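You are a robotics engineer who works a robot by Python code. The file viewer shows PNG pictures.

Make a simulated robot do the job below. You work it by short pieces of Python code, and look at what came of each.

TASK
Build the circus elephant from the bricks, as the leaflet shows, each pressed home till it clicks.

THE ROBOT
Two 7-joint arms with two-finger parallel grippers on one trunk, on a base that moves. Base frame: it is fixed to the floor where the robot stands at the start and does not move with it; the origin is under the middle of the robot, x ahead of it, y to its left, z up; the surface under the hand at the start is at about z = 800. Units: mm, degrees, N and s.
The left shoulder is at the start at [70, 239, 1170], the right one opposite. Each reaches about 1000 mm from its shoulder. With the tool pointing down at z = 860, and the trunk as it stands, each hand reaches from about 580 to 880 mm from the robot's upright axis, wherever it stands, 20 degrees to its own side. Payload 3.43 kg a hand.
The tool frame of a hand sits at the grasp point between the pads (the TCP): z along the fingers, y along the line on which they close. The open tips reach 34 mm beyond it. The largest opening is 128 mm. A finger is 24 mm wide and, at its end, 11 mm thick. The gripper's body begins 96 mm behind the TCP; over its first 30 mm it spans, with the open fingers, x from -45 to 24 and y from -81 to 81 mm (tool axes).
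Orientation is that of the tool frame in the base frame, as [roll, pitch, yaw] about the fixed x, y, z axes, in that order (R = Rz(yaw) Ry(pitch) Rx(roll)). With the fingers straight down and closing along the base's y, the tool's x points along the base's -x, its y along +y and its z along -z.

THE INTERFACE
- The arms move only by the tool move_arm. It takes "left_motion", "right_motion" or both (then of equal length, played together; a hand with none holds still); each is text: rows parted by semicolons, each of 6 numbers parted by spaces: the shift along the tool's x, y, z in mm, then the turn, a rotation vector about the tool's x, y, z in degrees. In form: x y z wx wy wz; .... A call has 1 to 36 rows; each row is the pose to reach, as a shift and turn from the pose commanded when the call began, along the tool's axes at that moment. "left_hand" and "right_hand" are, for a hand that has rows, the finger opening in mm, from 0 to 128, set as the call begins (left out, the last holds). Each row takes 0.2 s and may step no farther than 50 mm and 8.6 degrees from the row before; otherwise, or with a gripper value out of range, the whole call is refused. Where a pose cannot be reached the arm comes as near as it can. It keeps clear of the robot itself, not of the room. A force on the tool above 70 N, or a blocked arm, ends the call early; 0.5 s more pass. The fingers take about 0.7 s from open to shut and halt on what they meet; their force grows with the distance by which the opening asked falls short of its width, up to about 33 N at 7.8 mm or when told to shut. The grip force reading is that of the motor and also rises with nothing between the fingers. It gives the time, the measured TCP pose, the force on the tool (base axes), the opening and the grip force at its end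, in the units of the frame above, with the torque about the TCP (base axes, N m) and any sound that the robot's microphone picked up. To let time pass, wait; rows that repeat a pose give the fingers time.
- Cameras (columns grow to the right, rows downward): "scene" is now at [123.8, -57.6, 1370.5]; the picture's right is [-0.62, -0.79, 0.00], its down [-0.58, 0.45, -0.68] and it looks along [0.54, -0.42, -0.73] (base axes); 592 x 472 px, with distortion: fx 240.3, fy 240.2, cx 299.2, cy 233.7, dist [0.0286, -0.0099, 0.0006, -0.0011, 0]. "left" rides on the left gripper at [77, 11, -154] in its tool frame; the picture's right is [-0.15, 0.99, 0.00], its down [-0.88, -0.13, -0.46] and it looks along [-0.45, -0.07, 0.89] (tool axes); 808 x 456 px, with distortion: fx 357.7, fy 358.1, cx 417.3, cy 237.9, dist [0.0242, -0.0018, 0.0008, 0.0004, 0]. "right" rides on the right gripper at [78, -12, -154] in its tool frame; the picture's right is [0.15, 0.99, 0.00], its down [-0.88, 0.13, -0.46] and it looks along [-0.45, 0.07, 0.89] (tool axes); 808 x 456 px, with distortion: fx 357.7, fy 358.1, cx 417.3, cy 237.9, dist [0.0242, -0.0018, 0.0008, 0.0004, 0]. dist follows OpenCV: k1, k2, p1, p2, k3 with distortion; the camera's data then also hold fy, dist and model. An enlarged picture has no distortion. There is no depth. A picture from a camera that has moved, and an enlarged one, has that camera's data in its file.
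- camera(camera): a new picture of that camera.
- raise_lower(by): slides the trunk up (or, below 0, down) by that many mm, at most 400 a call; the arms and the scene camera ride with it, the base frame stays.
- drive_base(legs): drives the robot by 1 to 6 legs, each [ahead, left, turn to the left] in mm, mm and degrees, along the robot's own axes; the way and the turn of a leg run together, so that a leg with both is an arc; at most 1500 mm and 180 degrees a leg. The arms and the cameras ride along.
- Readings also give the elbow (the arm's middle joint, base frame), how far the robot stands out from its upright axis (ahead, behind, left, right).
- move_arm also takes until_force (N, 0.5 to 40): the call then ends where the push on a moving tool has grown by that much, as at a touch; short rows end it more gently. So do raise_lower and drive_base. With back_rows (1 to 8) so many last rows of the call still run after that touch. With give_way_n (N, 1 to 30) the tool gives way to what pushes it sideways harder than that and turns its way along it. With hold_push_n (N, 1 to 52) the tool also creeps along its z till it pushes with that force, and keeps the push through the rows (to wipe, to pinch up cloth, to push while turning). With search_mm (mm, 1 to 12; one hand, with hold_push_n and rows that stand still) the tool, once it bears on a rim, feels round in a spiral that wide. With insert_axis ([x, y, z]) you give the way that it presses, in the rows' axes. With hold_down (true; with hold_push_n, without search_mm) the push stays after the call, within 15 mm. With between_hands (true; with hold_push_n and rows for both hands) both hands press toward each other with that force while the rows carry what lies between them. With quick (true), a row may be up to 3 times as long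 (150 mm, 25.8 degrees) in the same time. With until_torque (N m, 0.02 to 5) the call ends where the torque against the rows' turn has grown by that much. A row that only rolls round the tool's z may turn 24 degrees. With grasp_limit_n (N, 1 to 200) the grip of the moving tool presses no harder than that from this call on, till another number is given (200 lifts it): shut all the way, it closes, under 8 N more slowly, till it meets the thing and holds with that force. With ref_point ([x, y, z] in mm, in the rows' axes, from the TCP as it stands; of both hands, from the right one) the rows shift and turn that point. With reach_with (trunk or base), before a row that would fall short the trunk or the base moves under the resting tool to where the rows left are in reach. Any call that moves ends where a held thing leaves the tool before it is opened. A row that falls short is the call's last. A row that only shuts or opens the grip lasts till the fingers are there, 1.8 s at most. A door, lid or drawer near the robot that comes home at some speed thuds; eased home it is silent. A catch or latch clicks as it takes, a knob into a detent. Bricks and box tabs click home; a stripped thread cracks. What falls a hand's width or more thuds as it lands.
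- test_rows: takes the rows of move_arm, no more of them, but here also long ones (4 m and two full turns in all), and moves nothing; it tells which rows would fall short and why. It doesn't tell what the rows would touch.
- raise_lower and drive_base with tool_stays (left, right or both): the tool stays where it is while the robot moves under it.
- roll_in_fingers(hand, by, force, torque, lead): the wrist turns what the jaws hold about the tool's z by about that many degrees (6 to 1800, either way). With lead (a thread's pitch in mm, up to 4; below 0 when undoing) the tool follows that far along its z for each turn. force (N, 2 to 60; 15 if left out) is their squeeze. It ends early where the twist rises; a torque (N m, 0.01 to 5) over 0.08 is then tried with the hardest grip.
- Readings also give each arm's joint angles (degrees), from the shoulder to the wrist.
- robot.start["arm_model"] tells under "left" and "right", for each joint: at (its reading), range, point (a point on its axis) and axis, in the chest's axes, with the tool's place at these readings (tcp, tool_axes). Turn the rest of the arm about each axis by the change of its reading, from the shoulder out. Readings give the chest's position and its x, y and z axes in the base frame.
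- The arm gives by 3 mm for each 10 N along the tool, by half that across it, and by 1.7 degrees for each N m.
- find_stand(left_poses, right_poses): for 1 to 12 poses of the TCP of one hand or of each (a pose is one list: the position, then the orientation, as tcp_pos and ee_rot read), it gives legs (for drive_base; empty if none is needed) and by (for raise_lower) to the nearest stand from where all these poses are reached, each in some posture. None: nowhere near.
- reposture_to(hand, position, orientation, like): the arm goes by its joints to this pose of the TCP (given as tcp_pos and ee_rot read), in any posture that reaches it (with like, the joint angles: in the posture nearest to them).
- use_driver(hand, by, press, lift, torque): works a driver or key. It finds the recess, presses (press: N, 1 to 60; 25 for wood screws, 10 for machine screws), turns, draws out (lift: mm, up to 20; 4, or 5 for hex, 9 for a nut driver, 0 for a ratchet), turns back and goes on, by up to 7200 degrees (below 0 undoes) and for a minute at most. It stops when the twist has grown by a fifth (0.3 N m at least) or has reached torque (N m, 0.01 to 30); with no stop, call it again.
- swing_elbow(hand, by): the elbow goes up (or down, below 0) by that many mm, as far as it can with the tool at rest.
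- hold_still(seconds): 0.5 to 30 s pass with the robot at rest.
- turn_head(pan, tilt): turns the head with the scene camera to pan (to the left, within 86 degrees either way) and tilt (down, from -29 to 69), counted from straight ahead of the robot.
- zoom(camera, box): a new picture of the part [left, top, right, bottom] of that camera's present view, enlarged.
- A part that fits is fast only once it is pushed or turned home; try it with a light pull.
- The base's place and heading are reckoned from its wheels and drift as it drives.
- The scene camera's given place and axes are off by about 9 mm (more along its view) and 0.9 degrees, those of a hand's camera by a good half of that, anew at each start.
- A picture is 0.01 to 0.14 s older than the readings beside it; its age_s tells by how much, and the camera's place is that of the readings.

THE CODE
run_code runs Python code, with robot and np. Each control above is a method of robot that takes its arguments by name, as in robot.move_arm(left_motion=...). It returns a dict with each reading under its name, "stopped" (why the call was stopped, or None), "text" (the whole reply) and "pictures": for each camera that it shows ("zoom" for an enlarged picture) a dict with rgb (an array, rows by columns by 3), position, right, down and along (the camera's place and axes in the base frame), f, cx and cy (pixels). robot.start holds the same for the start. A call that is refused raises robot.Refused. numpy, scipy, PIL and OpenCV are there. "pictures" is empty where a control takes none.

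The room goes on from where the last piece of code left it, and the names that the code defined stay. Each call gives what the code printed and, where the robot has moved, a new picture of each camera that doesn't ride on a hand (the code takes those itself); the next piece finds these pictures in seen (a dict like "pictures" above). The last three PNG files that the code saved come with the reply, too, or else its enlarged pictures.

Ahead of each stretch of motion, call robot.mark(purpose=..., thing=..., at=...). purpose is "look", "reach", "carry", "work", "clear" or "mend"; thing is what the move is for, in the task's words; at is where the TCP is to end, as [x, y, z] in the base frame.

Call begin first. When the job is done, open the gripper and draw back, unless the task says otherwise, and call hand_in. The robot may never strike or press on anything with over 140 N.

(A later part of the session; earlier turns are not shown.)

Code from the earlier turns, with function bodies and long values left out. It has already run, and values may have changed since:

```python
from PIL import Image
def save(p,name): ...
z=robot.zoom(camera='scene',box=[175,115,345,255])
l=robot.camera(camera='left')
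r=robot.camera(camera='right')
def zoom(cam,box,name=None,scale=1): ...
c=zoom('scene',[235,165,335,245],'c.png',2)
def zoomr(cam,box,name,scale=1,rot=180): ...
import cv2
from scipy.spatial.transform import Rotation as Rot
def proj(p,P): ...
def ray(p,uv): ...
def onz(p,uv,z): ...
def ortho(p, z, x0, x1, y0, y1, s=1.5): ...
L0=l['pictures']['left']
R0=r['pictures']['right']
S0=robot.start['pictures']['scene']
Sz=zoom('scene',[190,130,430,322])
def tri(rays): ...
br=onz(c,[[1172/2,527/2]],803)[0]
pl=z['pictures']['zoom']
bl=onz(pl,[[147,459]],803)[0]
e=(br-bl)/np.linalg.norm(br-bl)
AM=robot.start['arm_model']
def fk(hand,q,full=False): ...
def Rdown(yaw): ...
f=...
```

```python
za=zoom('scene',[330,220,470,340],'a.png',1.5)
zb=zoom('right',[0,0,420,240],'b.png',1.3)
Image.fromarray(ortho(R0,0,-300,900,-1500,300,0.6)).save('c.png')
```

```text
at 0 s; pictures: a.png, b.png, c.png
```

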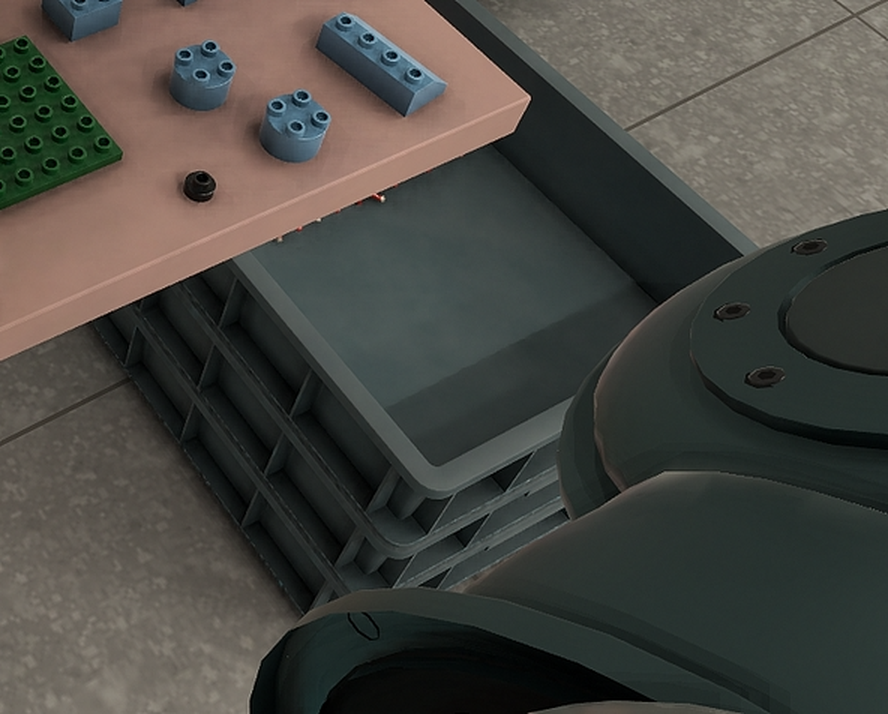

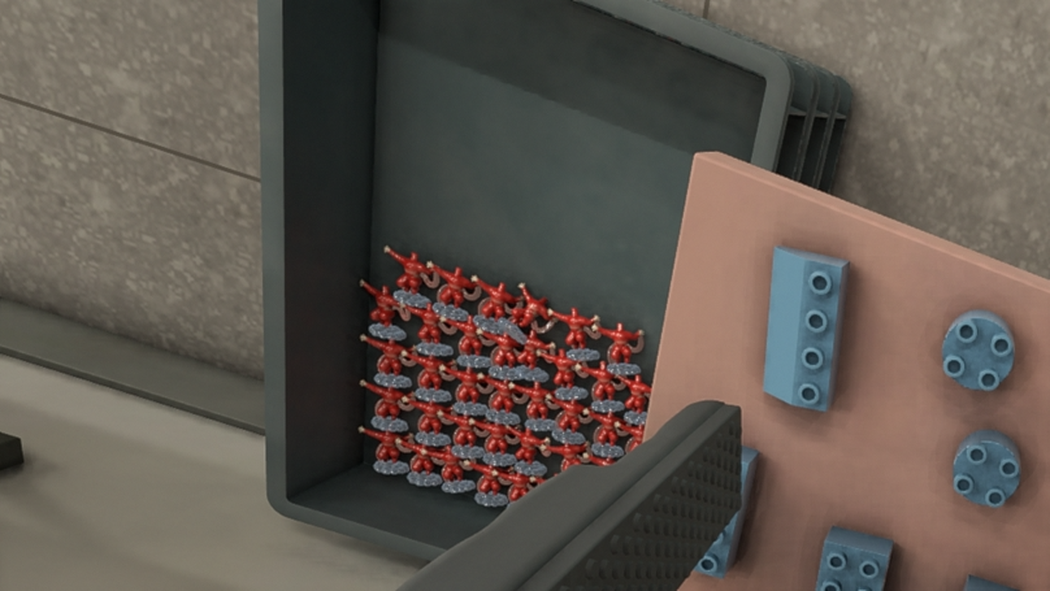

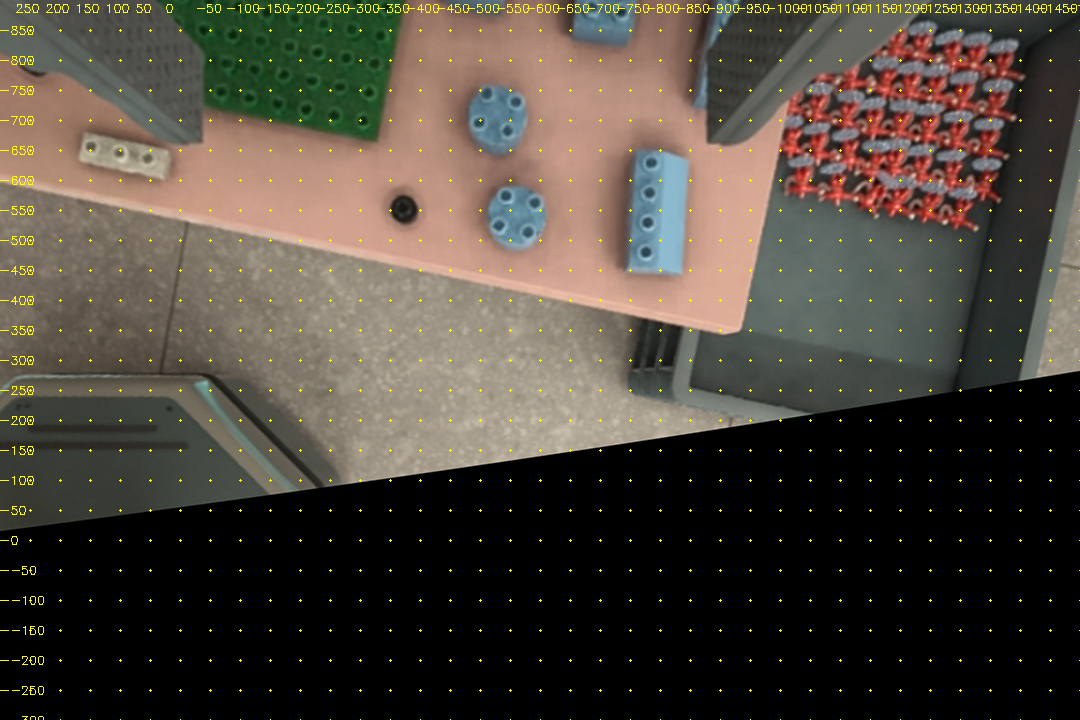

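```python
from scipy.optimize import least_squares
def ik(hand,P,R,q0,w=0.02):
    rng=np.array(AM[hand]['range'],float)
    def res(q):
        p,r=fk(hand,q)
        return np.r_[p-P,200*Rot.from_matrix(r@R.T).as_rotvec(),w*(q-q0)]
    s=least_squares(res,np.clip(q0,rng[:,0]+1,rng[:,1]-1),bounds=(rng[:,0],rng[:,1]))
    return s.x,np.linalg.norm(s.fun[:6])
pts={'plate':[470,-395,850],'plateHi':[470,-395,980],'white1':[448,-137,836],'white2':[395,-322,836],'black':[365,-478,836],'rnd':[355,-543,836],'slope':[360,-622,836],'1x2':[712,-710,836],'hid':[780,-640,836],'rndL':[570,-140,836]}
for base in ([0,-200],[30,-150],[50,-200],[0,-260],[60,-100]):
    print(base)
    for k,P in pts.items():
        Pp=[P[0]-base[0],P[1]-base[1],P[2]]
        out=[]
        for yaw in (78,-12,-102):
            f=robot.find_stand(right_poses=[Pp+[180,0,yaw]])
            out.append('ok' if (f.get('legs')==[] and f.get('by')==0) else (f.get('legs'),f.get('by')))
        q,e=ik('right',np.array(Pp)-[3.7,-2.6,1170.5],Rdown(-12),np.array([47,90,-30,110,-73,98,30.]))
        print('  ',k,out,np.round(q),round(e,1))
```

```text
[0, -200]
   plate ['ok', 'ok', 'ok'] [  51.   39.  -55.  126. -110.  113.   86.] 0.0
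   plateHi [([], -100.0), ([], -100.0), ([], -100.0)] [ 70.  40. -57. 128. -90. 115.  95.] 0.0
   white1 ['ok', 'ok', 'ok'] [  56.    5.  -69.  111. -118.  115.  105.] 0.0
   white2 ['ok', 'ok', 'ok'] [  51.   31.  -64.  136. -112.  115.  104.] 0.0
   black ['ok', 'ok', 'ok'] [  37.   56.  -47.  144. -110.  108.   86.] 0.0
   rnd ['ok', 'ok', 'ok'] [  31.   69.  -43.  143. -109.   98.   76.] 0.0
   slope ['ok', 'ok', 'ok'] [  28.   83.  -44.  136. -106.   84.   63.] 0.0
   1x2 [([[75.0, -75.0, 0.0]], 0.0), ([[75.0, -75.0, 0.0]], 0.0), ([[75.0, -75.0, 0.0]], 0.0)] [  67.   45.  -57.   58. -112.   94.   19.] 0.0
   hid [([[150.0, 0.0, 0.0]], 0.0), ([[150.0, 0.0, 0.0]], 0.0), ([[150.0, 0.0, 0.0]], 0.0)] [  74.   31.  -63.   39. -113.   91.   16.] 0.0
   rndL [([], 100.0), ([], 100.0), ([], 100.0)] [  62.    5.  -67.   90. -119.  108.   87.] 0.0
[30, -150]
   plate ['ok', 'ok', 'ok'] [  47.   47.  -51.  132. -109.  111.   84.] 0.0
   plateHi ['ok', 'ok', 'ok'] [ 67.  48. -52. 133. -87. 115.  93.] 0.0
   white1 ['ok', 'ok', 'ok'] [  56.   12.  -70.  121. -115.  115.  109.] 0.0
   white2 ['ok', 'ok', 'ok'] [  46.   38.  -60.  143. -112.  115.  103.] 0.0
   black [([], 100.0), ([], 100.0), ([], 100.0)] [  30.   67.  -43.  144. -108.  100.   79.] 9.7
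   rnd ['ok', 'ok', 'ok'] [  26.   83.  -45.  144. -108.   84.   71.] 0.0
   slope ['ok', 'ok', 'ok'] [  30.   95.  -53.  135. -104.   71.   56.] 0.0
   1x2 [([[75.0, -75.0, 0.0]], 0.0), ([[75.0, -75.0, 0.0]], 0.0), ([[75.0, -75.0, 0.0]], 0.0)] [  64.   50.  -55.   60. -111.   94.   16.] 0.0
   hid [([[150.0, 0.0, 0.0]], 0.0), ([[150.0, 0.0, 0.0]], 0.0), ([[150.0, 0.0, 0.0]], 0.0)] [  71.   38.  -60.   46. -113.   92.   16.] 0.0
   rndL [([], 100.0), ([], 100.0), ([], 100.0)] [  59.   11.  -65.  101. -118.  111.   90.] 0.0
[50, -200]
   plate ['ok', 'ok', 'ok'] [  48.   40.  -54.  135. -110.  115.   92.] 0.0
   plateHi ['ok', 'ok', 'ok'] [ 70.  41. -56. 136. -86. 115. 104.] 0.0
   white1 ['ok', 'ok', 'ok'] [  56.    5.  -73.  118. -116.  115.  114.] 0.0
   white2 ['ok', 'ok', 'ok'] [  51.   31.  -69.  143. -112.  115.  114.] 0.0
   black [([], 100.0), ([], 100.0), ([], 100.0)] [  34.   57.  -46.  144. -105.  108.   86.] 29.3
   rnd [([], 100.0), ([], 100.0), ([], 100.0)] [  26.   73.  -41.  144. -105.   95.   75.] 23.8
   slope ['ok', 'ok', 'ok'] [  27.   91.  -51.  143. -108.   76.   67.] 0.0
   1x2 [([[75.0, 0.0, 0.0]], 0.0), ([[75.0, 0.0, 0.0]], 0.0), ([[75.0, 0.0, 0.0]], 0.0)] [  60.   52.  -53.   72. -111.   96.   26.] 0.0
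   hid [([[75.0, -75.0, 0.0]], 0.0), ([[75.0, -75.0, 0.0]], 0.0), ([[75.0, -75.0, 0.0]], 0.0)] [  67.   40.  -59.   60. -113.   95.   26.] 0.0
   rndL [([], 100.0), ([], 100.0), ([], 100.0)] [  59.    6.  -67.   99. -119.  112.   94.] 0.0
[0, -260]
   plate [([], 100.0), ([], 100.0), ([], 100.0)] [  53.   31.  -58.  125. -112.  115.   92.] 0.0
   plateHi [([[0.0, 75.0, 0.0]], 0.0), ([[0.0, 75.0, 0.0]], 0.0), ([[0.0, 75.0, 0.0]], 0.0)] [ 72.  32. -60. 126. -91. 115. 102.] 0.0
   white1 ['ok', 'ok', 'ok'] [  56.   -3.  -70.  103. -121.  115.  104.] 0.0
   white2 ['ok', 'ok', 'ok'] [  54.   22.  -69.  131. -113.  115.  110.] 0.0
   black ['ok', 'ok', 'ok'] [  41.   45.  -52.  144. -112.  115.   95.] 0.0
   rnd [([], 100.0), ([], 100.0), ([], 100.0)] [  36.   57.  -47.  144. -109.  108.   85.] 4.2
   slope ['ok', 'ok', 'ok'] [  30.   72.  -43.  141. -108.   95.   73.] 0.0
   1x2 [([[75.0, 0.0, 0.0]], 0.0), ([[75.0, 0.0, 0.0]], 0.0), ([[75.0, 0.0, 0.0]], 0.0)] [  65.   43.  -57.   65. -113.   96.   28.] 0.0
   hid [([[150.0, 0.0, 0.0]], 0.0), ([[150.0, 0.0, 0.0]], 0.0), ([[150.0, 0.0, 0.0]], 0.0)] [  72.   29.  -63.   46. -114.   92.   25.] 0.0
   rndL ['ok', 'ok', ([[75.0, -75.0, 0.0]], 0.0)] [  64.   -3.  -69.   82. -120.  106.   87.] 0.0
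[60, -100]
   plate ['ok', 'ok', 'ok'] [  42.   56.  -47.  136. -107.  107.   80.] 0.0
   plateHi ['ok', 'ok', 'ok'] [ 63.  57. -46. 138. -85. 114.  88.] 0.0
   white1 ['ok', 'ok', 'ok'] [  55.   19.  -71.  130. -113.  115.  113.] 0.0
   white2 [([], 100.0), ([], 100.0), ([], 100.0)] [  40.   45.  -53.  144. -108.  115.   96.] 18.4
   black [([], 100.0), ([], 100.0), ([], 100.0)] [  24.   82.  -42.  144. -106.   85.   71.] 13.8
   rnd ['ok', 'ok', 'ok'] [  30.   96.  -57.  143. -108.   70.   64.] 0.0
   slope ['ok', 'ok', 'ok'] [  34.  103.  -64.  132. -102.   61.   47.] 0.0
   1x2 [([[75.0, -75.0, 0.0]], 0.0), ([[75.0, -75.0, 0.0]], 0.0), ([[75.0, -75.0, 0.0]], 0.0)] [  62.   55.  -53.   60. -110.   93.   11.] 0.0
   hid [([[150.0, 0.0, 0.0]], 0.0), ([[150.0, 0.0, 0.0]], 0.0), ([[150.0, 0.0, 0.0]], 0.0)] [  69.   44.  -58.   50. -112.   92.   13.] 0.0
   rndL [([], 100.0), ([], 100.0), ([], 100.0)] [  56.   18.  -63.  111. -117.  113.   92.] 0.0
at 0 s; pictures: scene
```

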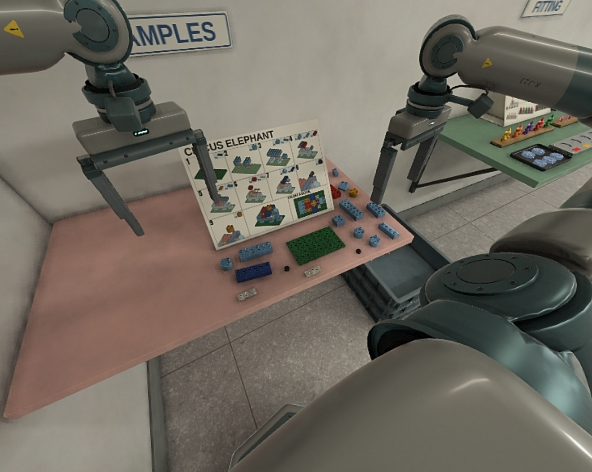

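```python
ST=dict(robot.start)
def pose(hand='right',st=None):
    st=st or ST
    return np.array(st[hand+'_tcp_pos'],float),Rot.from_euler('xyz',st[hand+'_ee_rot'],degrees=True).as_matrix()
def rowstr(P0,R0_,poses):
    rows=[]
    for P,R in poses:
        d=R0_.T@(np.asarray(P,float)-P0); w=np.degrees(Rot.from_matrix(R0_.T@R).as_rotvec())
        rows.append(' '.join('%.3f'%v for v in np.r_[d,w]))
    return '; '.join(rows)
P0,Rr=pose()
for base in ([0,-200],[20,-220]):
  for k in ('1x2','hid','black','plate'):
    P=pts[k];Pp=np.array([P[0]-base[0],P[1]-base[1],P[2]])
    t=robot.test_rows(right_motion=rowstr(P0,Rr,[(P0+[50,0,-50],Rdown(78)),(Pp+[0,0,80],Rdown(10)),(Pp,Rdown(-12))]))
    print(base,k,t['text'])
```

```text
[0, -200] 1x2 right hand would fall short: row 3 (row 3: joint 7 at its end (1 is at the shoulder); short by 39.0 mm and 165.0 degrees; another posture of the arm reaches the last pose; with reach_with the robot looks for a place from which the rows are in reach)
[0, -200] hid right hand would fall short: row 3 (row 3: joint 7 at its end (1 is at the shoulder); short by 40.0 mm and 168.0 degrees; another posture of the arm reaches the last pose; with reach_with the robot looks for a place from which the rows are in reach)
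[0, -200] black right hand would fall short: row 2, 3 (row 2: joint 4 at its end (1 is at the shoulder); short by 49.0 mm and 13.0 degrees; another posture of the arm reaches the last pose; with reach_with the robot looks for a place from which the rows are in reach)
[0, -200] plate right hand would fall short: row 3 (row 3: the arm would meet the other arm; short by 80.0 mm and 337.0 degrees; another posture of the arm reaches the last pose; with reach_with the robot looks for a place from which the rows are in reach)
[20, -220] 1x2 right hand would fall short: row 3 (row 3: joint 7 at its end (1 is at the shoulder); short by 38.0 mm and 159.0 degrees; another posture of the arm reaches the last pose; with reach_with the robot looks for a place from which the rows are in reach)
[20, -220] hid right hand would fall short: row 3 (row 3: joint 7 at its end (1 is at the shoulder); short by 38.0 mm and 160.0 degrees; another posture of the arm reaches the last pose; with reach_with the robot looks for a place from which the rows are in reach)
[20, -220] black right hand would fall short: row 2, 3 (row 2: joint 4 at its end (1 is at the shoulder); short by 99.0 mm and 24.0 degrees; the last pose is in reach with the trunk moved by 50.0 mm; with reach_with the robot looks for a place from which the rows are in reach)
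[20, -220] plate right hand would fall short: row 3 (row 3: joint 7 at its end (1 is at the shoulder); short by 20.0 mm and 85.0 degrees; another posture of the arm reaches the last pose; with reach_with the robot looks for a place from which the rows are in reach)
at 0 s; pictures: scene
```

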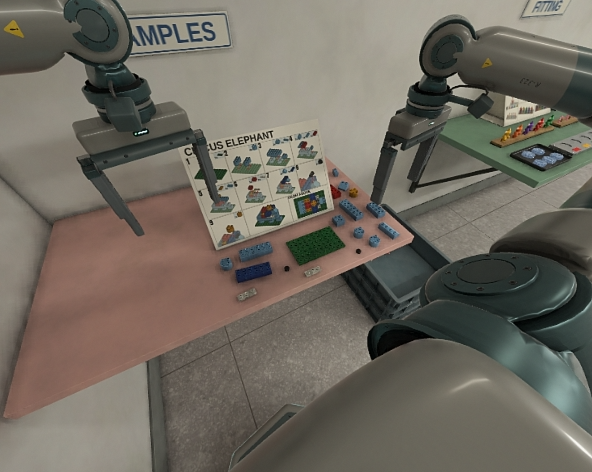

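```python
def rowstr(P0,R0_,poses):
    rows=[];prev=np.zeros(3)
    for P,R in poses:
        d=R0_.T@(np.asarray(P,float)-P0); w=np.degrees(Rot.from_matrix(R0_.T@R).as_rotvec())
        n=np.linalg.norm(w)
        if n>1e-6:
            alt=w/n*(n-360)
            if np.linalg.norm(alt-prev)<np.linalg.norm(w-prev): w=alt
        prev=w
        rows.append(' '.join('%.3f'%v for v in np.r_[d,w]))
    return '; '.join(rows)
for base in ([0,-200],[20,-220],[0,-100],[30,-120]):
  for k in ('1x2','hid','black','rnd'):
    P=pts[k];Pp=np.array([P[0]-base[0],P[1]-base[1],P[2]])
    t=robot.test_rows(right_motion=rowstr(P0,Rr,[(P0+[80,0,-50],Rdown(78)),(Pp+[0,0,60],Rdown(10)),(Pp,Rdown(-12))]))
    print(base,k,t['text'])
```

```text
[0, -200] 1x2 every row is in reach
[0, -200] hid every row is in reach
[0, -200] black right hand would fall short: row 2, 3 (row 2: joint 4 at its end (1 is at the shoulder); short by 36.0 mm and 9.0 degrees; another posture of the arm reaches the last pose; with reach_with the robot looks for a place from which the rows are in reach)
[0, -200] rnd right hand would fall short: row 2, 3 (row 2: joint 4 at its end (1 is at the shoulder); short by 11.0 mm and 3.0 degrees; another posture of the arm reaches the last pose; with reach_with the robot looks for a place from which the rows are in reach)
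[20, -220] 1x2 every row is in reach
[20, -220] hid every row is in reach
[20, -220] black right hand would fall short: row 2, 3 (row 2: joint 4 at its end (1 is at the shoulder); short by 87.0 mm and 20.0 degrees; the last pose is in reach with the trunk moved by 50.0 mm; with reach_with the robot looks for a place from which the rows are in reach)
[20, -220] rnd right hand would fall short: row 2, 3 (row 2: joint 4 at its end (1 is at the shoulder); short by 55.0 mm and 16.0 degrees; the last pose is in reach with the trunk moved by 50.0 mm; with reach_with the robot looks for a place from which the rows are in reach)
[0, -100] 1x2 every row is in reach
[0, -100] hid right hand would fall short: row 3 (row 3: the arm is stretched; short by 51.0 mm and 19.0 degrees; no clear posture reaches the last pose from here; it does with the base 100.0 mm ahead and 0.0 to the left; it does with the tool turned by [-6.0, -29.0, 0.0] degrees about the base axes; with reach_with the robot looks for a place from which the rows are in reach)
[0, -100] black every row is in reach
[0, -100] rnd every row is in reach
[30, -120] 1x2 every row is in reach
[30, -120] hid every row is in reach
[30, -120] black right hand would fall short: row 2, 3 (row 2: joint 4 at its end (1 is at the shoulder); short by 31.0 mm and 10.0 degrees; the last pose is in reach with the trunk moved by 50.0 mm; with reach_with the robot looks for a place from which the rows are in reach)
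[30, -120] rnd every row is in reach
at 0 s; pictures: scene
```

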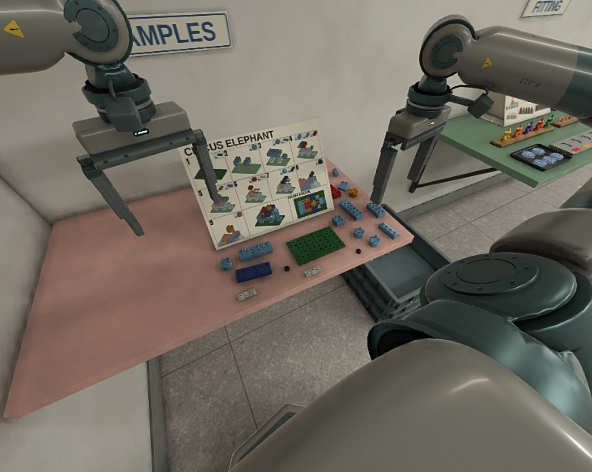

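```python
robot.mark(purpose='reach',thing='round blue brick',at=[364,-653,1058])
o=robot.drive_base(legs=[[20,-130,0]]); ST=o; print(o['text'])
zoom('scene',[230,110,410,254],'a.png',2)
R1=robot.camera(camera='right')['pictures']['right']; save(R1,'b.png')
L1=robot.camera(camera='left')['pictures']['left']; save(L1,'c.png')
```

```text
time_s: 2.1
left_tcp_pos: [534.5, -215.7, 1104.2]
left_ee_rot: [180.0, -0.1, -179.9]
left_wrist_force: [-0.8, 0.3, -0.2]
left_wrist_torque: [-0.01, 0.02, 0.0]
left_opening: 128.0
left_grip_force: 0.1
left_joint angles: [114.1, 5.8, -93.7, 93.9, -66.2, 87.3, -93.1]
left_elbow: [482.6, 116.7, 1345.2]
right_tcp_pos: [363.0, -652.2, 1058.7]
right_ee_rot: [179.8, -0.1, -179.9]
right_wrist_force: [-0.6, 0.0, -0.2]
right_wrist_torque: [-0.02, -0.01, 0.03]
right_opening: 128.0
right_grip_force: 0.1
right_joint angles: [47.0, 101.1, -30.4, 126.6, -73.6, 99.0, -149.1]
right_elbow: [59.9, -792.6, 1236.2]
trunk travel left (down, up): [-650.0, 290.0]
robot x, y, heading: [19.4, -131.1, -0.1]
stands out: [571.0, 299.0, 314.0, 744.0]
chest position: [23.4, -132.8, 1168.4]
chest axes: [[1.0, -0.0005, -0.0029], [0.0005, 1.0, 0.0017], [0.0029, -0.0017, 1.0]]
head pan, tilt: [-38.0, 46.8]
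at 2 s; pictures: scene, a.png, b.png, c.png
```

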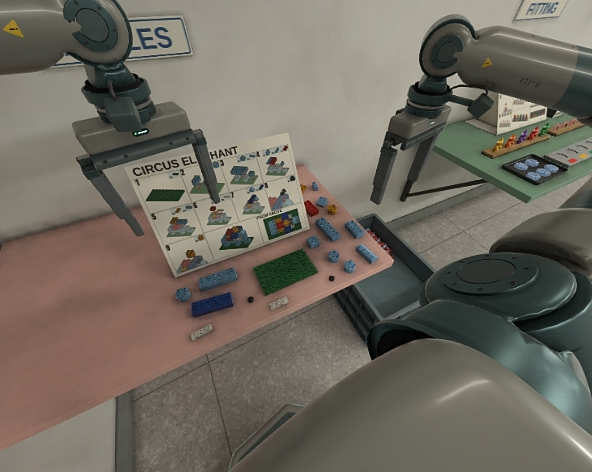

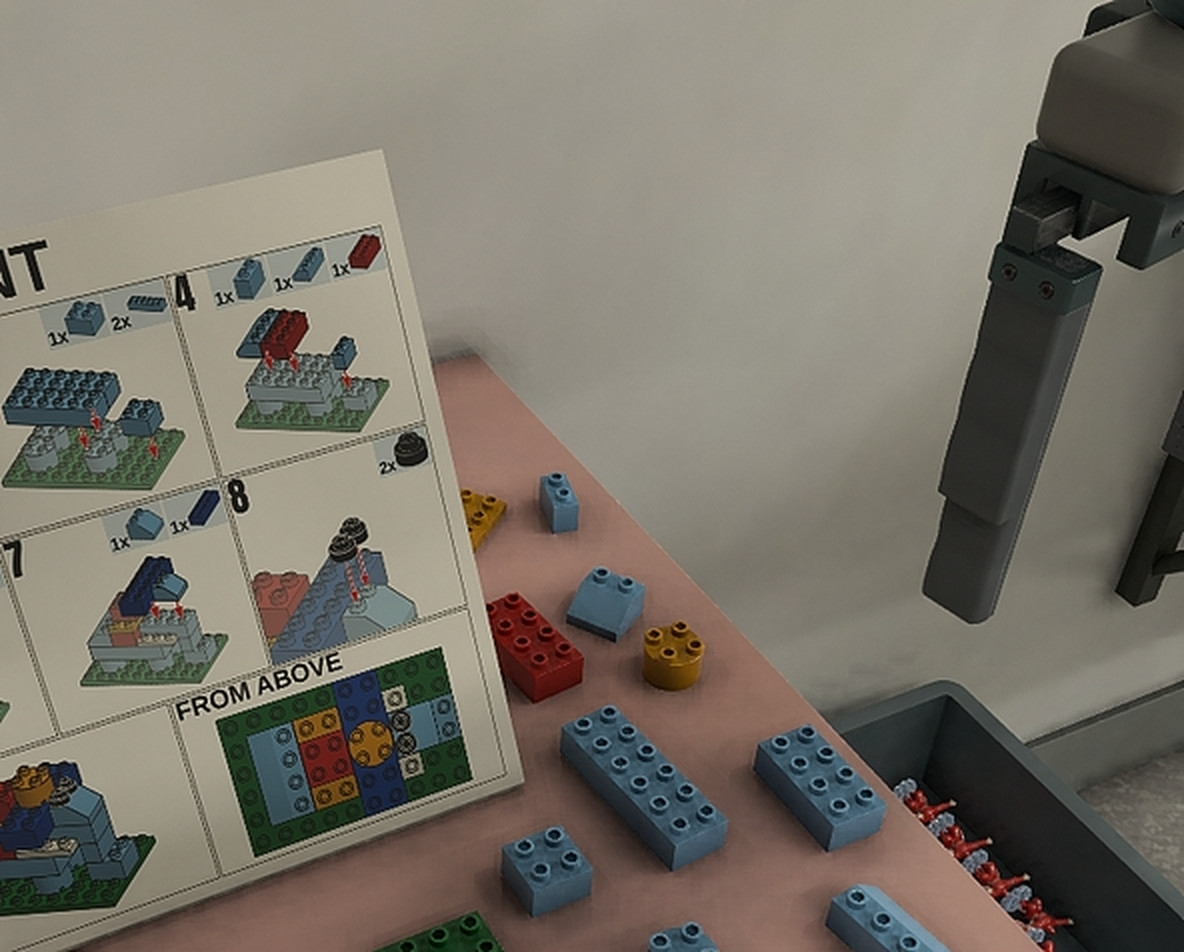

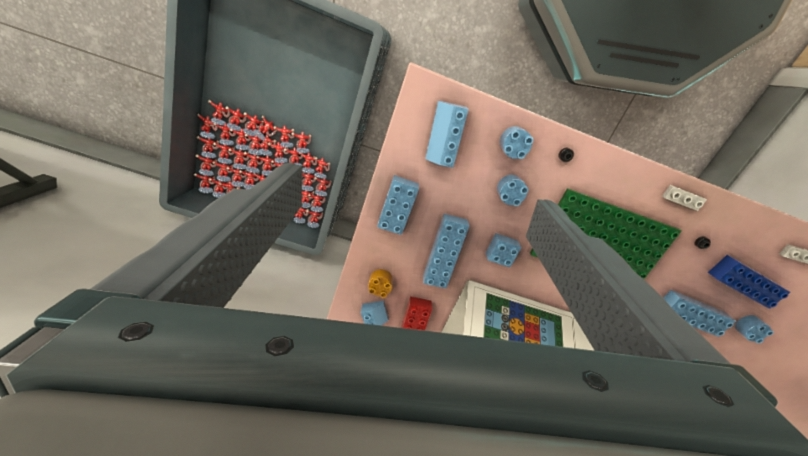

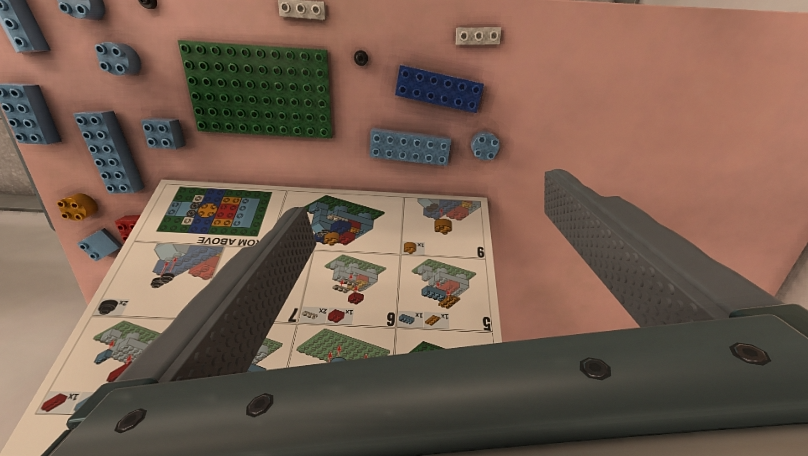

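```python
zoomr('left',[280,240,415,335],'a.png',1.5)
zoom('scene',[150,150,250,230],'b.png',2)
LP=zoom('left',[170,30,350,145],'c.png',1.4)
```

```text
at 2 s; pictures: a.png, b.png, c.png
```

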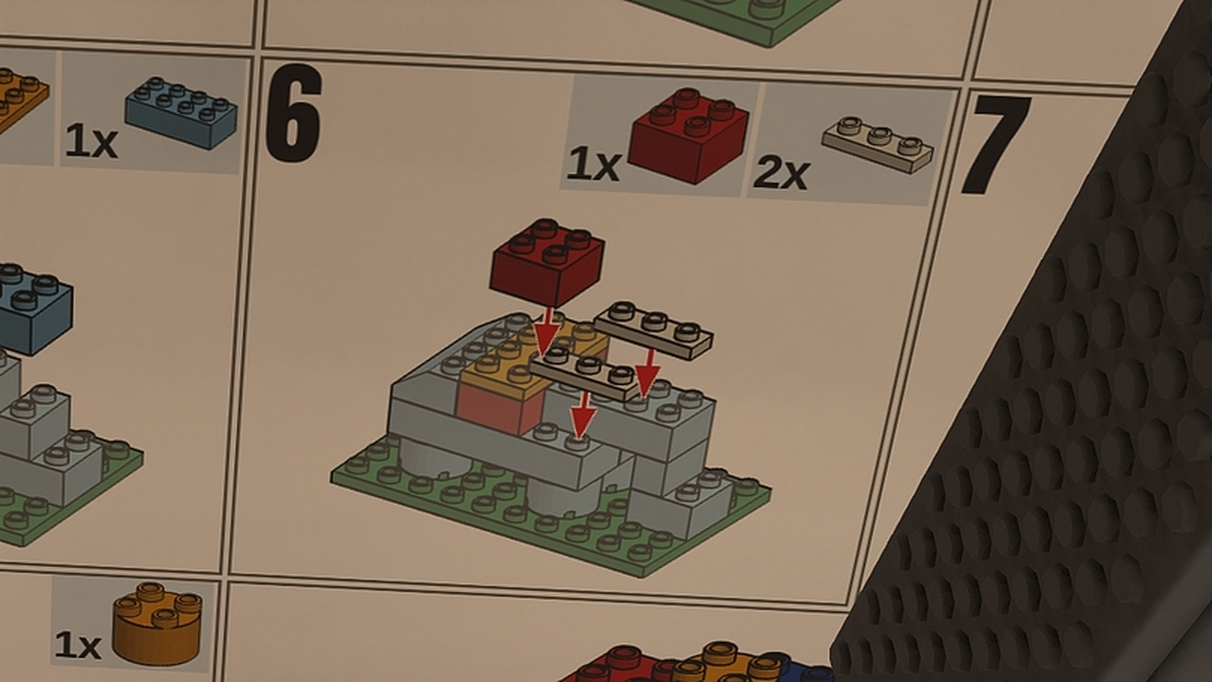

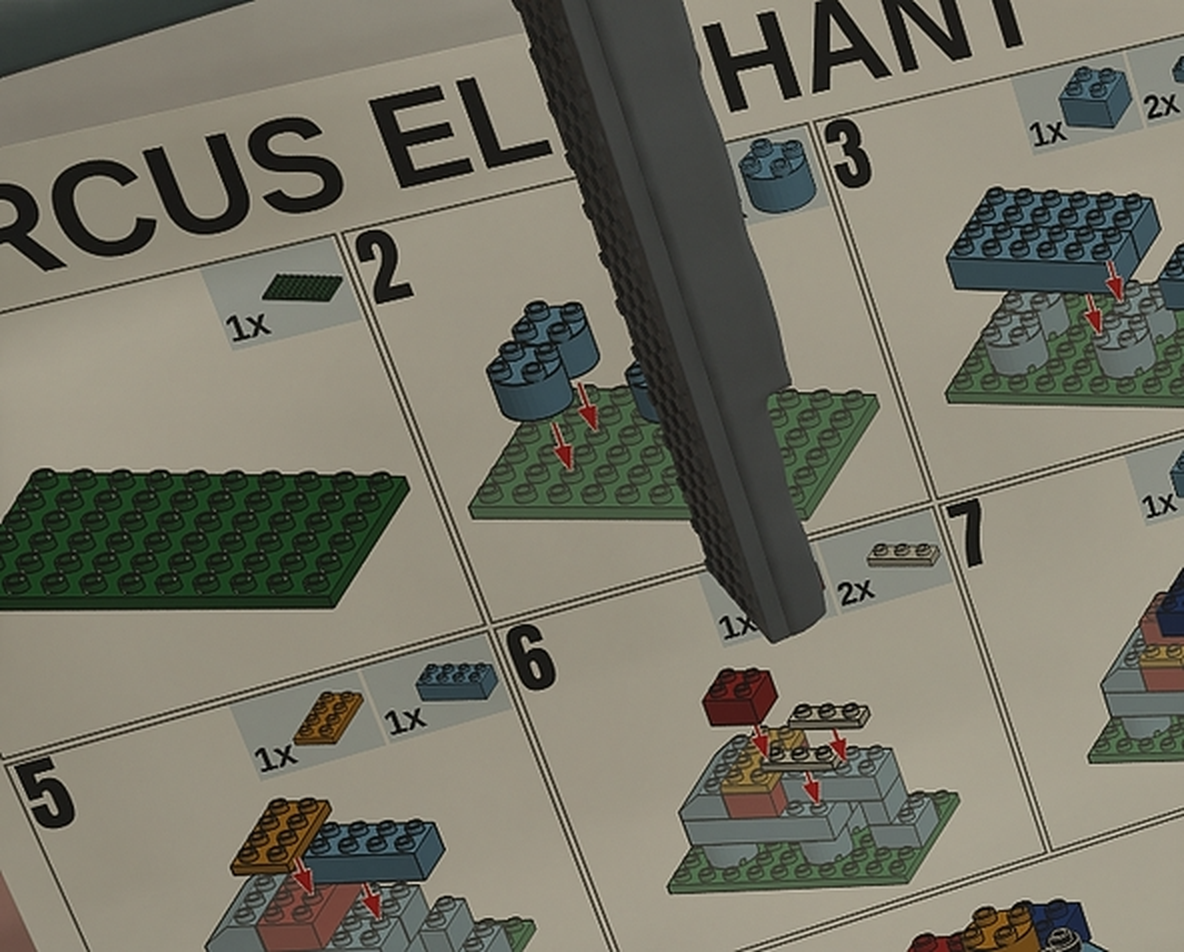

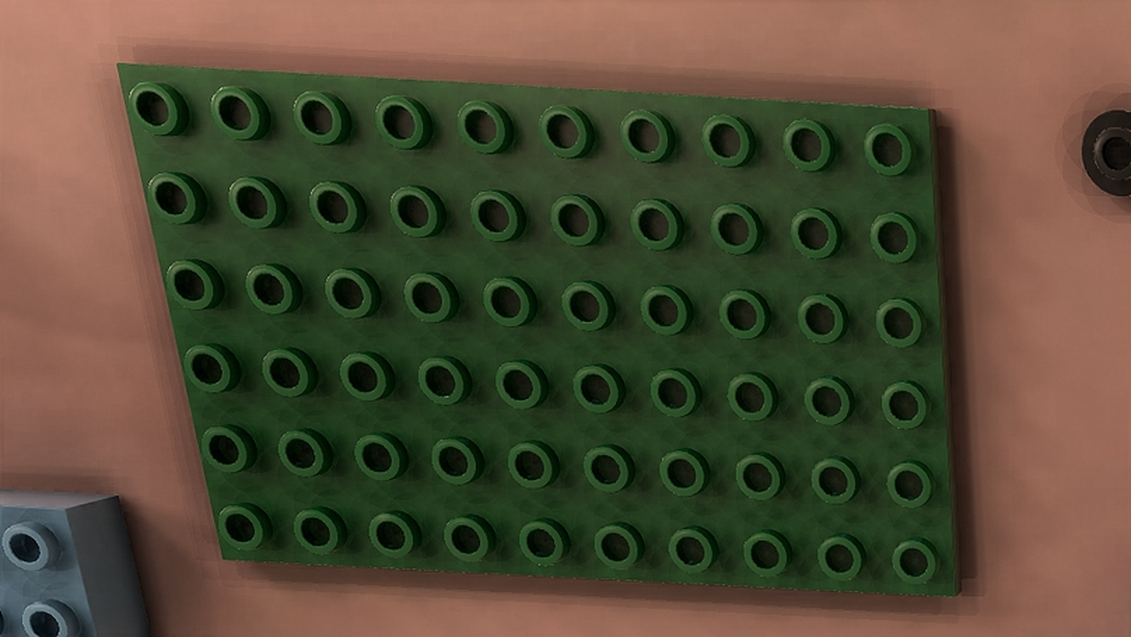

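```python
from scipy.ndimage import map_coordinates, gaussian_filter
def Rz(a): return Rot.from_euler('z',a,degrees=True).as_matrix()
def grid(nx,ny,z=0.): return np.array([[(i-(nx-1)/2)*16,(j-(ny-1)/2)*16,z] for i in range(nx) for j in range(ny)],float)
def gray(p):
    if 'g' not in p: p['g']=gaussian_filter(p['rgb'].astype(float).max(2)*0.5+p['rgb'].astype(float).mean(2)*0.5,0.6)
    return p['g']
def patch(p,C,R,half=8,s=10):
    t=np.arange(-half*s,half*s+1)/s
    X,Y=np.meshgrid(t,t)
    W=C+X.ravel()[:,None]*R[:,0]+Y.ravel()[:,None]*R[:,1]
    uv=proj(p,W)
    return map_coordinates(gray(p),[uv[:,1],uv[:,0]],order=1,cval=np.nan).reshape(X.shape)
RI,RO=3.0,4.7
def find_stud(p,C,R,search=2.0,s=8):
    half=search+5.2
    half=np.ceil(half)
    im=patch(p,C,R,half,s)
    if np.isnan(im).mean()>0.15: return None
    im=np.nan_to_num(im,nan=np.nanmean(im))
    im=np.log(im+8)
    n=int(5*s); t=np.arange(-n,n+1)/s; X,Y=np.meshgrid(t,t); r=np.hypot(X,Y)
    k=np.exp(-((r-(RI+0.55))/0.35)**2); k/=k.sum()
    k2=np.exp(-((r-(RI-0.55))/0.35)**2); k2/=k2.sum()
    resp=cv2.filter2D(im,-1,k-k2,borderType=cv2.BORDER_REPLICATE)
    c=im.shape[0]//2; m=int(search*s)
    sub=resp[c-m:c+m+1,c-m:c+m+1]; iy,ix=np.unravel_index(sub.argmax(),sub.shape)
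    cx,cy=(ix-m)/s,(iy-m)/s; score=sub.max()
    ang=np.linspace(0,2*np.pi,48,endpoint=False); rr=np.arange(RI-0.8,RI+0.81,0.05)
    for it in range(2):
        xs=cx+np.outer(np.cos(ang),rr); ys=cy+np.outer(np.sin(ang),rr)
        v=map_coordinates(np.exp(im),[c+ys*s,c+xs*s],order=1)
        g=np.gradient(gaussian_filter(v,(0.5,2),mode='nearest'),axis=1)
        j=g.argmax(1); w=np.clip(g.max(1),0,None); ok=(j>0)&(j<len(rr)-1)&(w>0.25*np.median(w))
        if ok.sum()<20: return None
        px=cx+np.cos(ang)*rr[j];py=cy+np.sin(ang)*rr[j]
        f=least_squares(lambda a:(np.hypot(px-a[0],py-a[1])-a[2])[ok],[cx,cy,RI],loss='soft_l1',f_scale=0.06)
        cx,cy,rad=f.x
    W=C+cx*R[:,0]+cy*R[:,1]
    return dict(uv=proj(p,W)[0],score=score,rad=rad,rms=np.median(np.abs(f.fun)),off=(cx,cy),n=ok.sum())
def detect(p,pts,P,R,search=2.0,minscore=0.08):
    out=[]
    for q in pts:
        W=P+R@q; uv=proj(p,W)[0]
        if not(3<uv[0]<p['rgb'].shape[1]-3 and 3<uv[1]<p['rgb'].shape[0]-3): continue
        d=find_stud(p,W,R,search)
        if d and d['score']>minscore and d['rms']<0.16 and abs(d['rad']-RI)<0.45 and d['n']>=30:
            d['q']=np.array(q);d['p']=p;out.append(d)
    return out
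def solve(dets,P,R,mode='6',prior=None):
    def mk(x):
        if mode=='6': return P+x[:3],Rot.from_rotvec(x[3:]).as_matrix()@R
        if mode=='4': return P+x[:3],Rot.from_rotvec([0,0,x[3]]).as_matrix()@R
        if mode=='3': return P+[x[0],x[1],0],Rot.from_rotvec([0,0,x[2]]).as_matrix()@R
    def res(x):
        p_,r_=mk(x)
        return np.concatenate([proj(d['p'],p_+r_@d['q'])[0]-d['uv'] for d in dets])
    s=least_squares(res,np.zeros(int(mode)),loss='soft_l1',f_scale=0.6,x_scale='jac')
    p_,r_=mk(s.x)
    return p_,r_,np.sqrt(np.mean(s.fun**2))
def fit(ps,pts,P,R,mode='4',search=(4,1.5,1),verbose=True,minscore=0.08):
    if isinstance(ps,dict): ps=[ps]
    P=np.array(P,float)
    for sr in search:
        dets=[d for p in ps for d in detect(p,pts,P,R,sr,minscore)]
        if len(dets)<2: print('few studs',len(dets)); return P,R,dets
        P,R,rms=solve(dets,P,R,mode)
    if verbose: print('fit n=%d rms=%.2fpx rad=%.2f'%(len(dets),rms,np.mean([d['rad'] for d in dets])),np.round(P,2),np.round(Rot.from_matrix(R).as_euler('xyz',degrees=True),2))
    return P,R,dets
def draw(p,dets=(),curves=(),name='a.png',scale=1.4):
    im=cv2.resize(p['rgb'],None,fx=scale,fy=scale,interpolation=cv2.INTER_CUBIC)
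    for d in dets:
        if d['p'] is p: cv2.circle(im,tuple(np.round(((d['uv']+.5)*scale-.5)*16).astype(int)),24,(255,255,0),-1,cv2.LINE_AA,4)
    for cu in curves:
        uv=(proj(p,cu)+.5)*scale-.5
        cv2.polylines(im,[np.round(uv*16).astype(np.int32)],False,(255,0,255),1,cv2.LINE_AA,4)
    Image.fromarray(im).save(name)
def circ(C,R,r):
    a=np.linspace(0,2*np.pi,40); return C+r*np.outer(np.cos(a),R[:,0])+r*np.outer(np.sin(a),R[:,1])
def boxc(P,R,sx,sy,z0,z1):
    c=np.array([[-1,-1],[1,-1],[1,1],[-1,1],[-1,-1]])*[sx/2,sy/2]
    out=[np.array([P+R@[x,y,z] for x,y in c]) for z in (z0,z1)]
    out+=[np.array([P+R@[x,y,z0],P+R@[x,y,z1]]) for x,y in c[:4]]
    return out
cs=onz(LP,np.array([[153,103],[886,148],[913,560],[238,523]])/1.4,810); print(cs, np.linalg.norm(cs[0]-cs[1]),np.linalg.norm(cs[1]-cs[2]))
u=cs[0]-cs[1]; yaw=np.degrees(np.arctan2(u[1],u[0]))
Pp,Rp,dets=fit(LP,grid(10,6),cs.mean(0),Rz(yaw),'6')
draw(LP,dets,[circ(Pp+Rp@q,Rp,4.7) for q in grid(10,6)[::7]]+boxc(Pp,Rp,159.8,95.8,-4.5-6.4,-4.5))
```

```text
[[ 415.01571804 -453.61822228  810.        ]
 [ 443.81982044 -312.10948807  810.        ]
 [ 522.70866933 -327.82891489  810.        ]
 [ 493.91195184 -470.2802704   810.        ]] 144.41051960572082 80.43973432152049
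fit n=60 rms=0.04px rad=3.01 [ 469.28 -389.72  813.24] [ 5.7000e-01 -7.0000e-02 -1.0123e+02]
at 2 s; pictures: a.png
```

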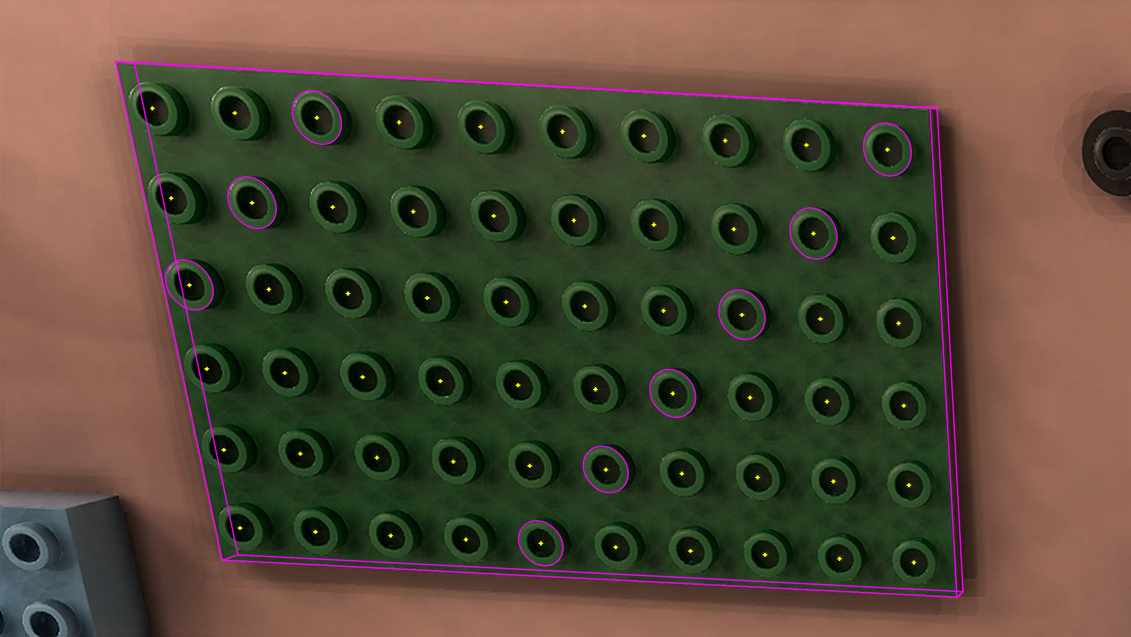

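```python
PL=(Pp.copy(),Rz(-101.23))
def zoomat(cam,base,pts,margin=8,minw=None):
    uv=proj(base,pts); lo=uv.min(0)-margin; hi=uv.max(0)+margin
    H,W=base['rgb'].shape[:2]; minw=minw or W/6
    w=max(hi[0]-lo[0],(hi[1]-lo[1])*W/H,minw); w=min(w,W); h=w*H/W
    c=(lo+hi)/2; x0=np.clip(c[0]-w/2,0,W-w); y0=np.clip(c[1]-h/2,0,H-h)
    return robot.zoom(camera=cam,box=[int(round(v)) for v in (x0,y0,x0+w,y0+h)])['pictures']['zoom']
zp=zoomat('right',R1,PL[0]+grid(10,6)@PL[1].T)
P1,R1p,d1=fit(zp,grid(10,6),*PL,'6',search=(6,2,1))
draw(zp,d1,name='a.png')
zr=zoom('right',[450,115,590,215],'b.png',1.4)
Pt,Rt=pose()
def camR(p): return np.stack([p['right'],p['down'],p['along']],1)
print(Rt.T@(R1['position']-Pt), Rt.T@camR(R1))
Pt0,Rt0=pose('right',robot.start); print(Rt0.T@(R0['position']-Pt0), Rt0.T@camR(R0))
print({k:v for k,v in zp.items() if k not in('rgb','g')})
```

```text
fit n=31 rms=0.10px rad=2.91 [ 463.52 -393.95  811.75] [ 8.000e-02  1.100e-01 -1.015e+02]
[  77.49018745   -9.82146022 -155.8002239 ] [[ 0.1437757  -0.88102938 -0.45087135]
 [ 0.98965147  0.12885117  0.06360841]
 [ 0.00200547 -0.45529138  0.8903419 ]]
[  76.39036533  -10.39563247 -155.58529143] [[ 1.44375522e-01 -8.80529386e-01 -4.51471178e-01]
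 [ 9.89453982e-01  1.28758432e-01  6.53617297e-02]
 [ 5.78903930e-04 -4.56213477e-01  8.89928823e-01]]
{'position': array([ 285.8, -662.7, 1214.6]), 'right': array([-0.1455,  0.9894,  0.0017]), 'down': array([0.8816, 0.1288, 0.4542]), 'along': array([ 0.4492,  0.0675, -0.8909]), 'f': 1603.2, 'cx': -445.5, 'cy': 187.2, 'age_s': 0.042}
at 2 s; pictures: a.png, b.png
```

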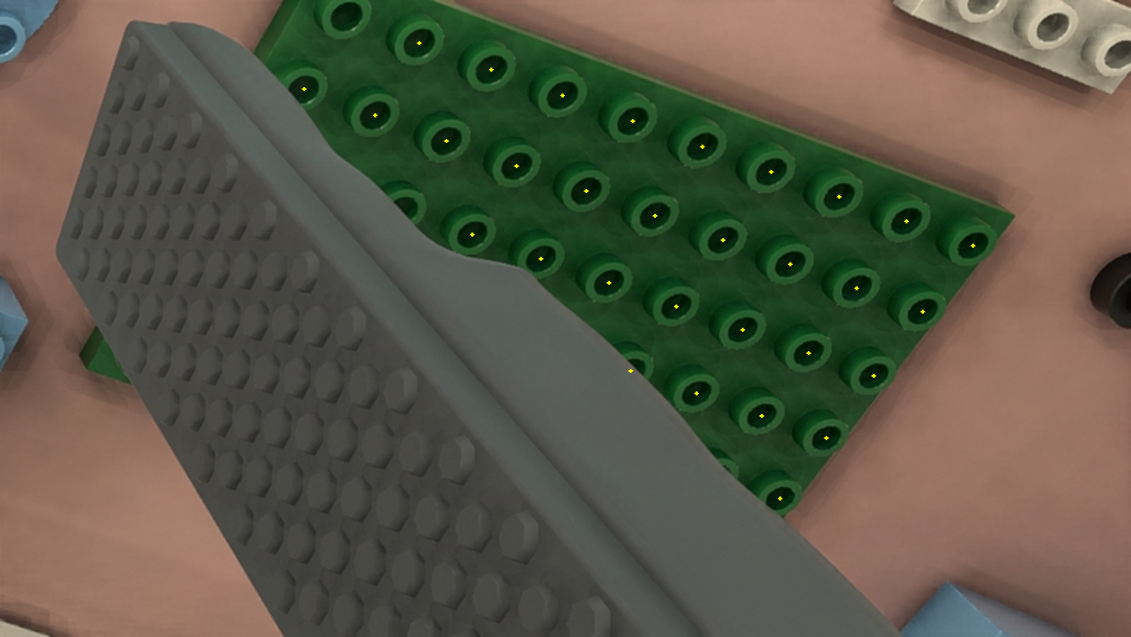

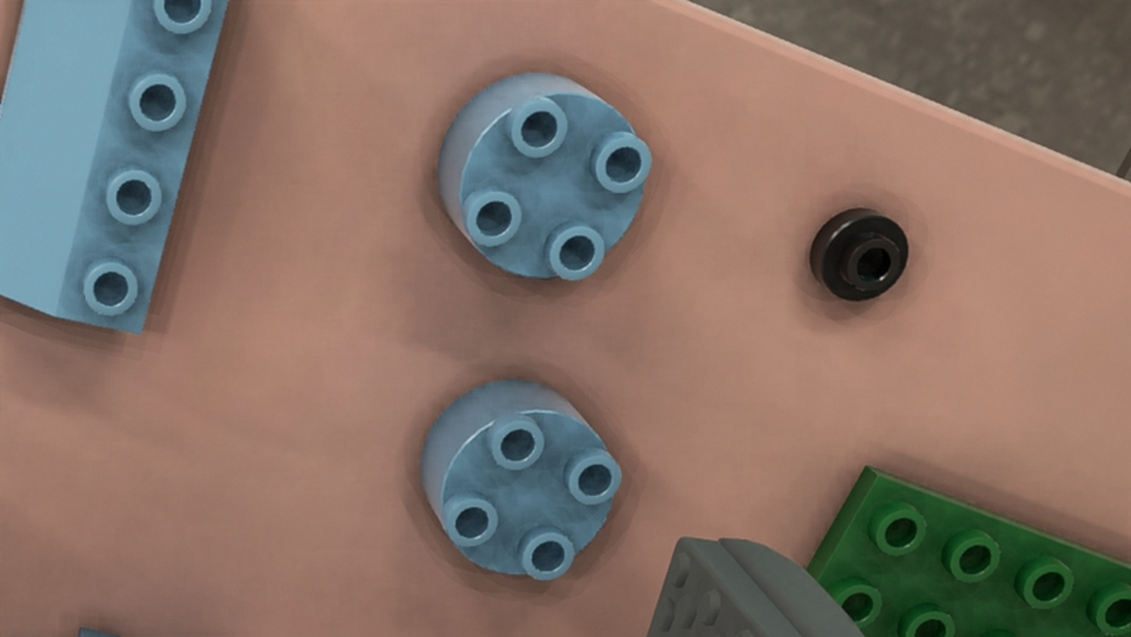

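```python
f1=zoom('right',[235,150,370,226]); f2=zoom('right',[480,185,615,261])
for f,sg,n in ((f1,-1,'a.png'),(f2,1,'b.png')):
    cu=[np.array([Pt+Rt@[x,sg*64,zz] for x,zz in ((12,-20),(12,34),(-12,34),(-12,-20))]),np.array([Pt+Rt@[12,sg*y,34] for y in (64,75)])]
    draw(f,curves=cu,name=n,scale=1.5)
for uv in ([[538,128],[622,162],[576,251],[492,217]],[[517,442],[594,480],[546,553],[470,521]]):
    W=onz(zr,np.array(uv)/1.4,824.5); u=W[1]-W[0]
    fit(zr,grid(2,2),W.mean(0),Rz(np.degrees(np.arctan2(u[1],u[0]))),'4',search=(2,1))
```

```text
fit n=4 rms=0.02px rad=2.94 [ 355.48 -541.41  824.44] [ 0.   0.  76.9]
fit n=4 rms=0.01px rad=2.94 [ 409.77 -530.92  824.64] [ 0.    0.   74.27]
at 2 s; pictures: a.png, b.png
```

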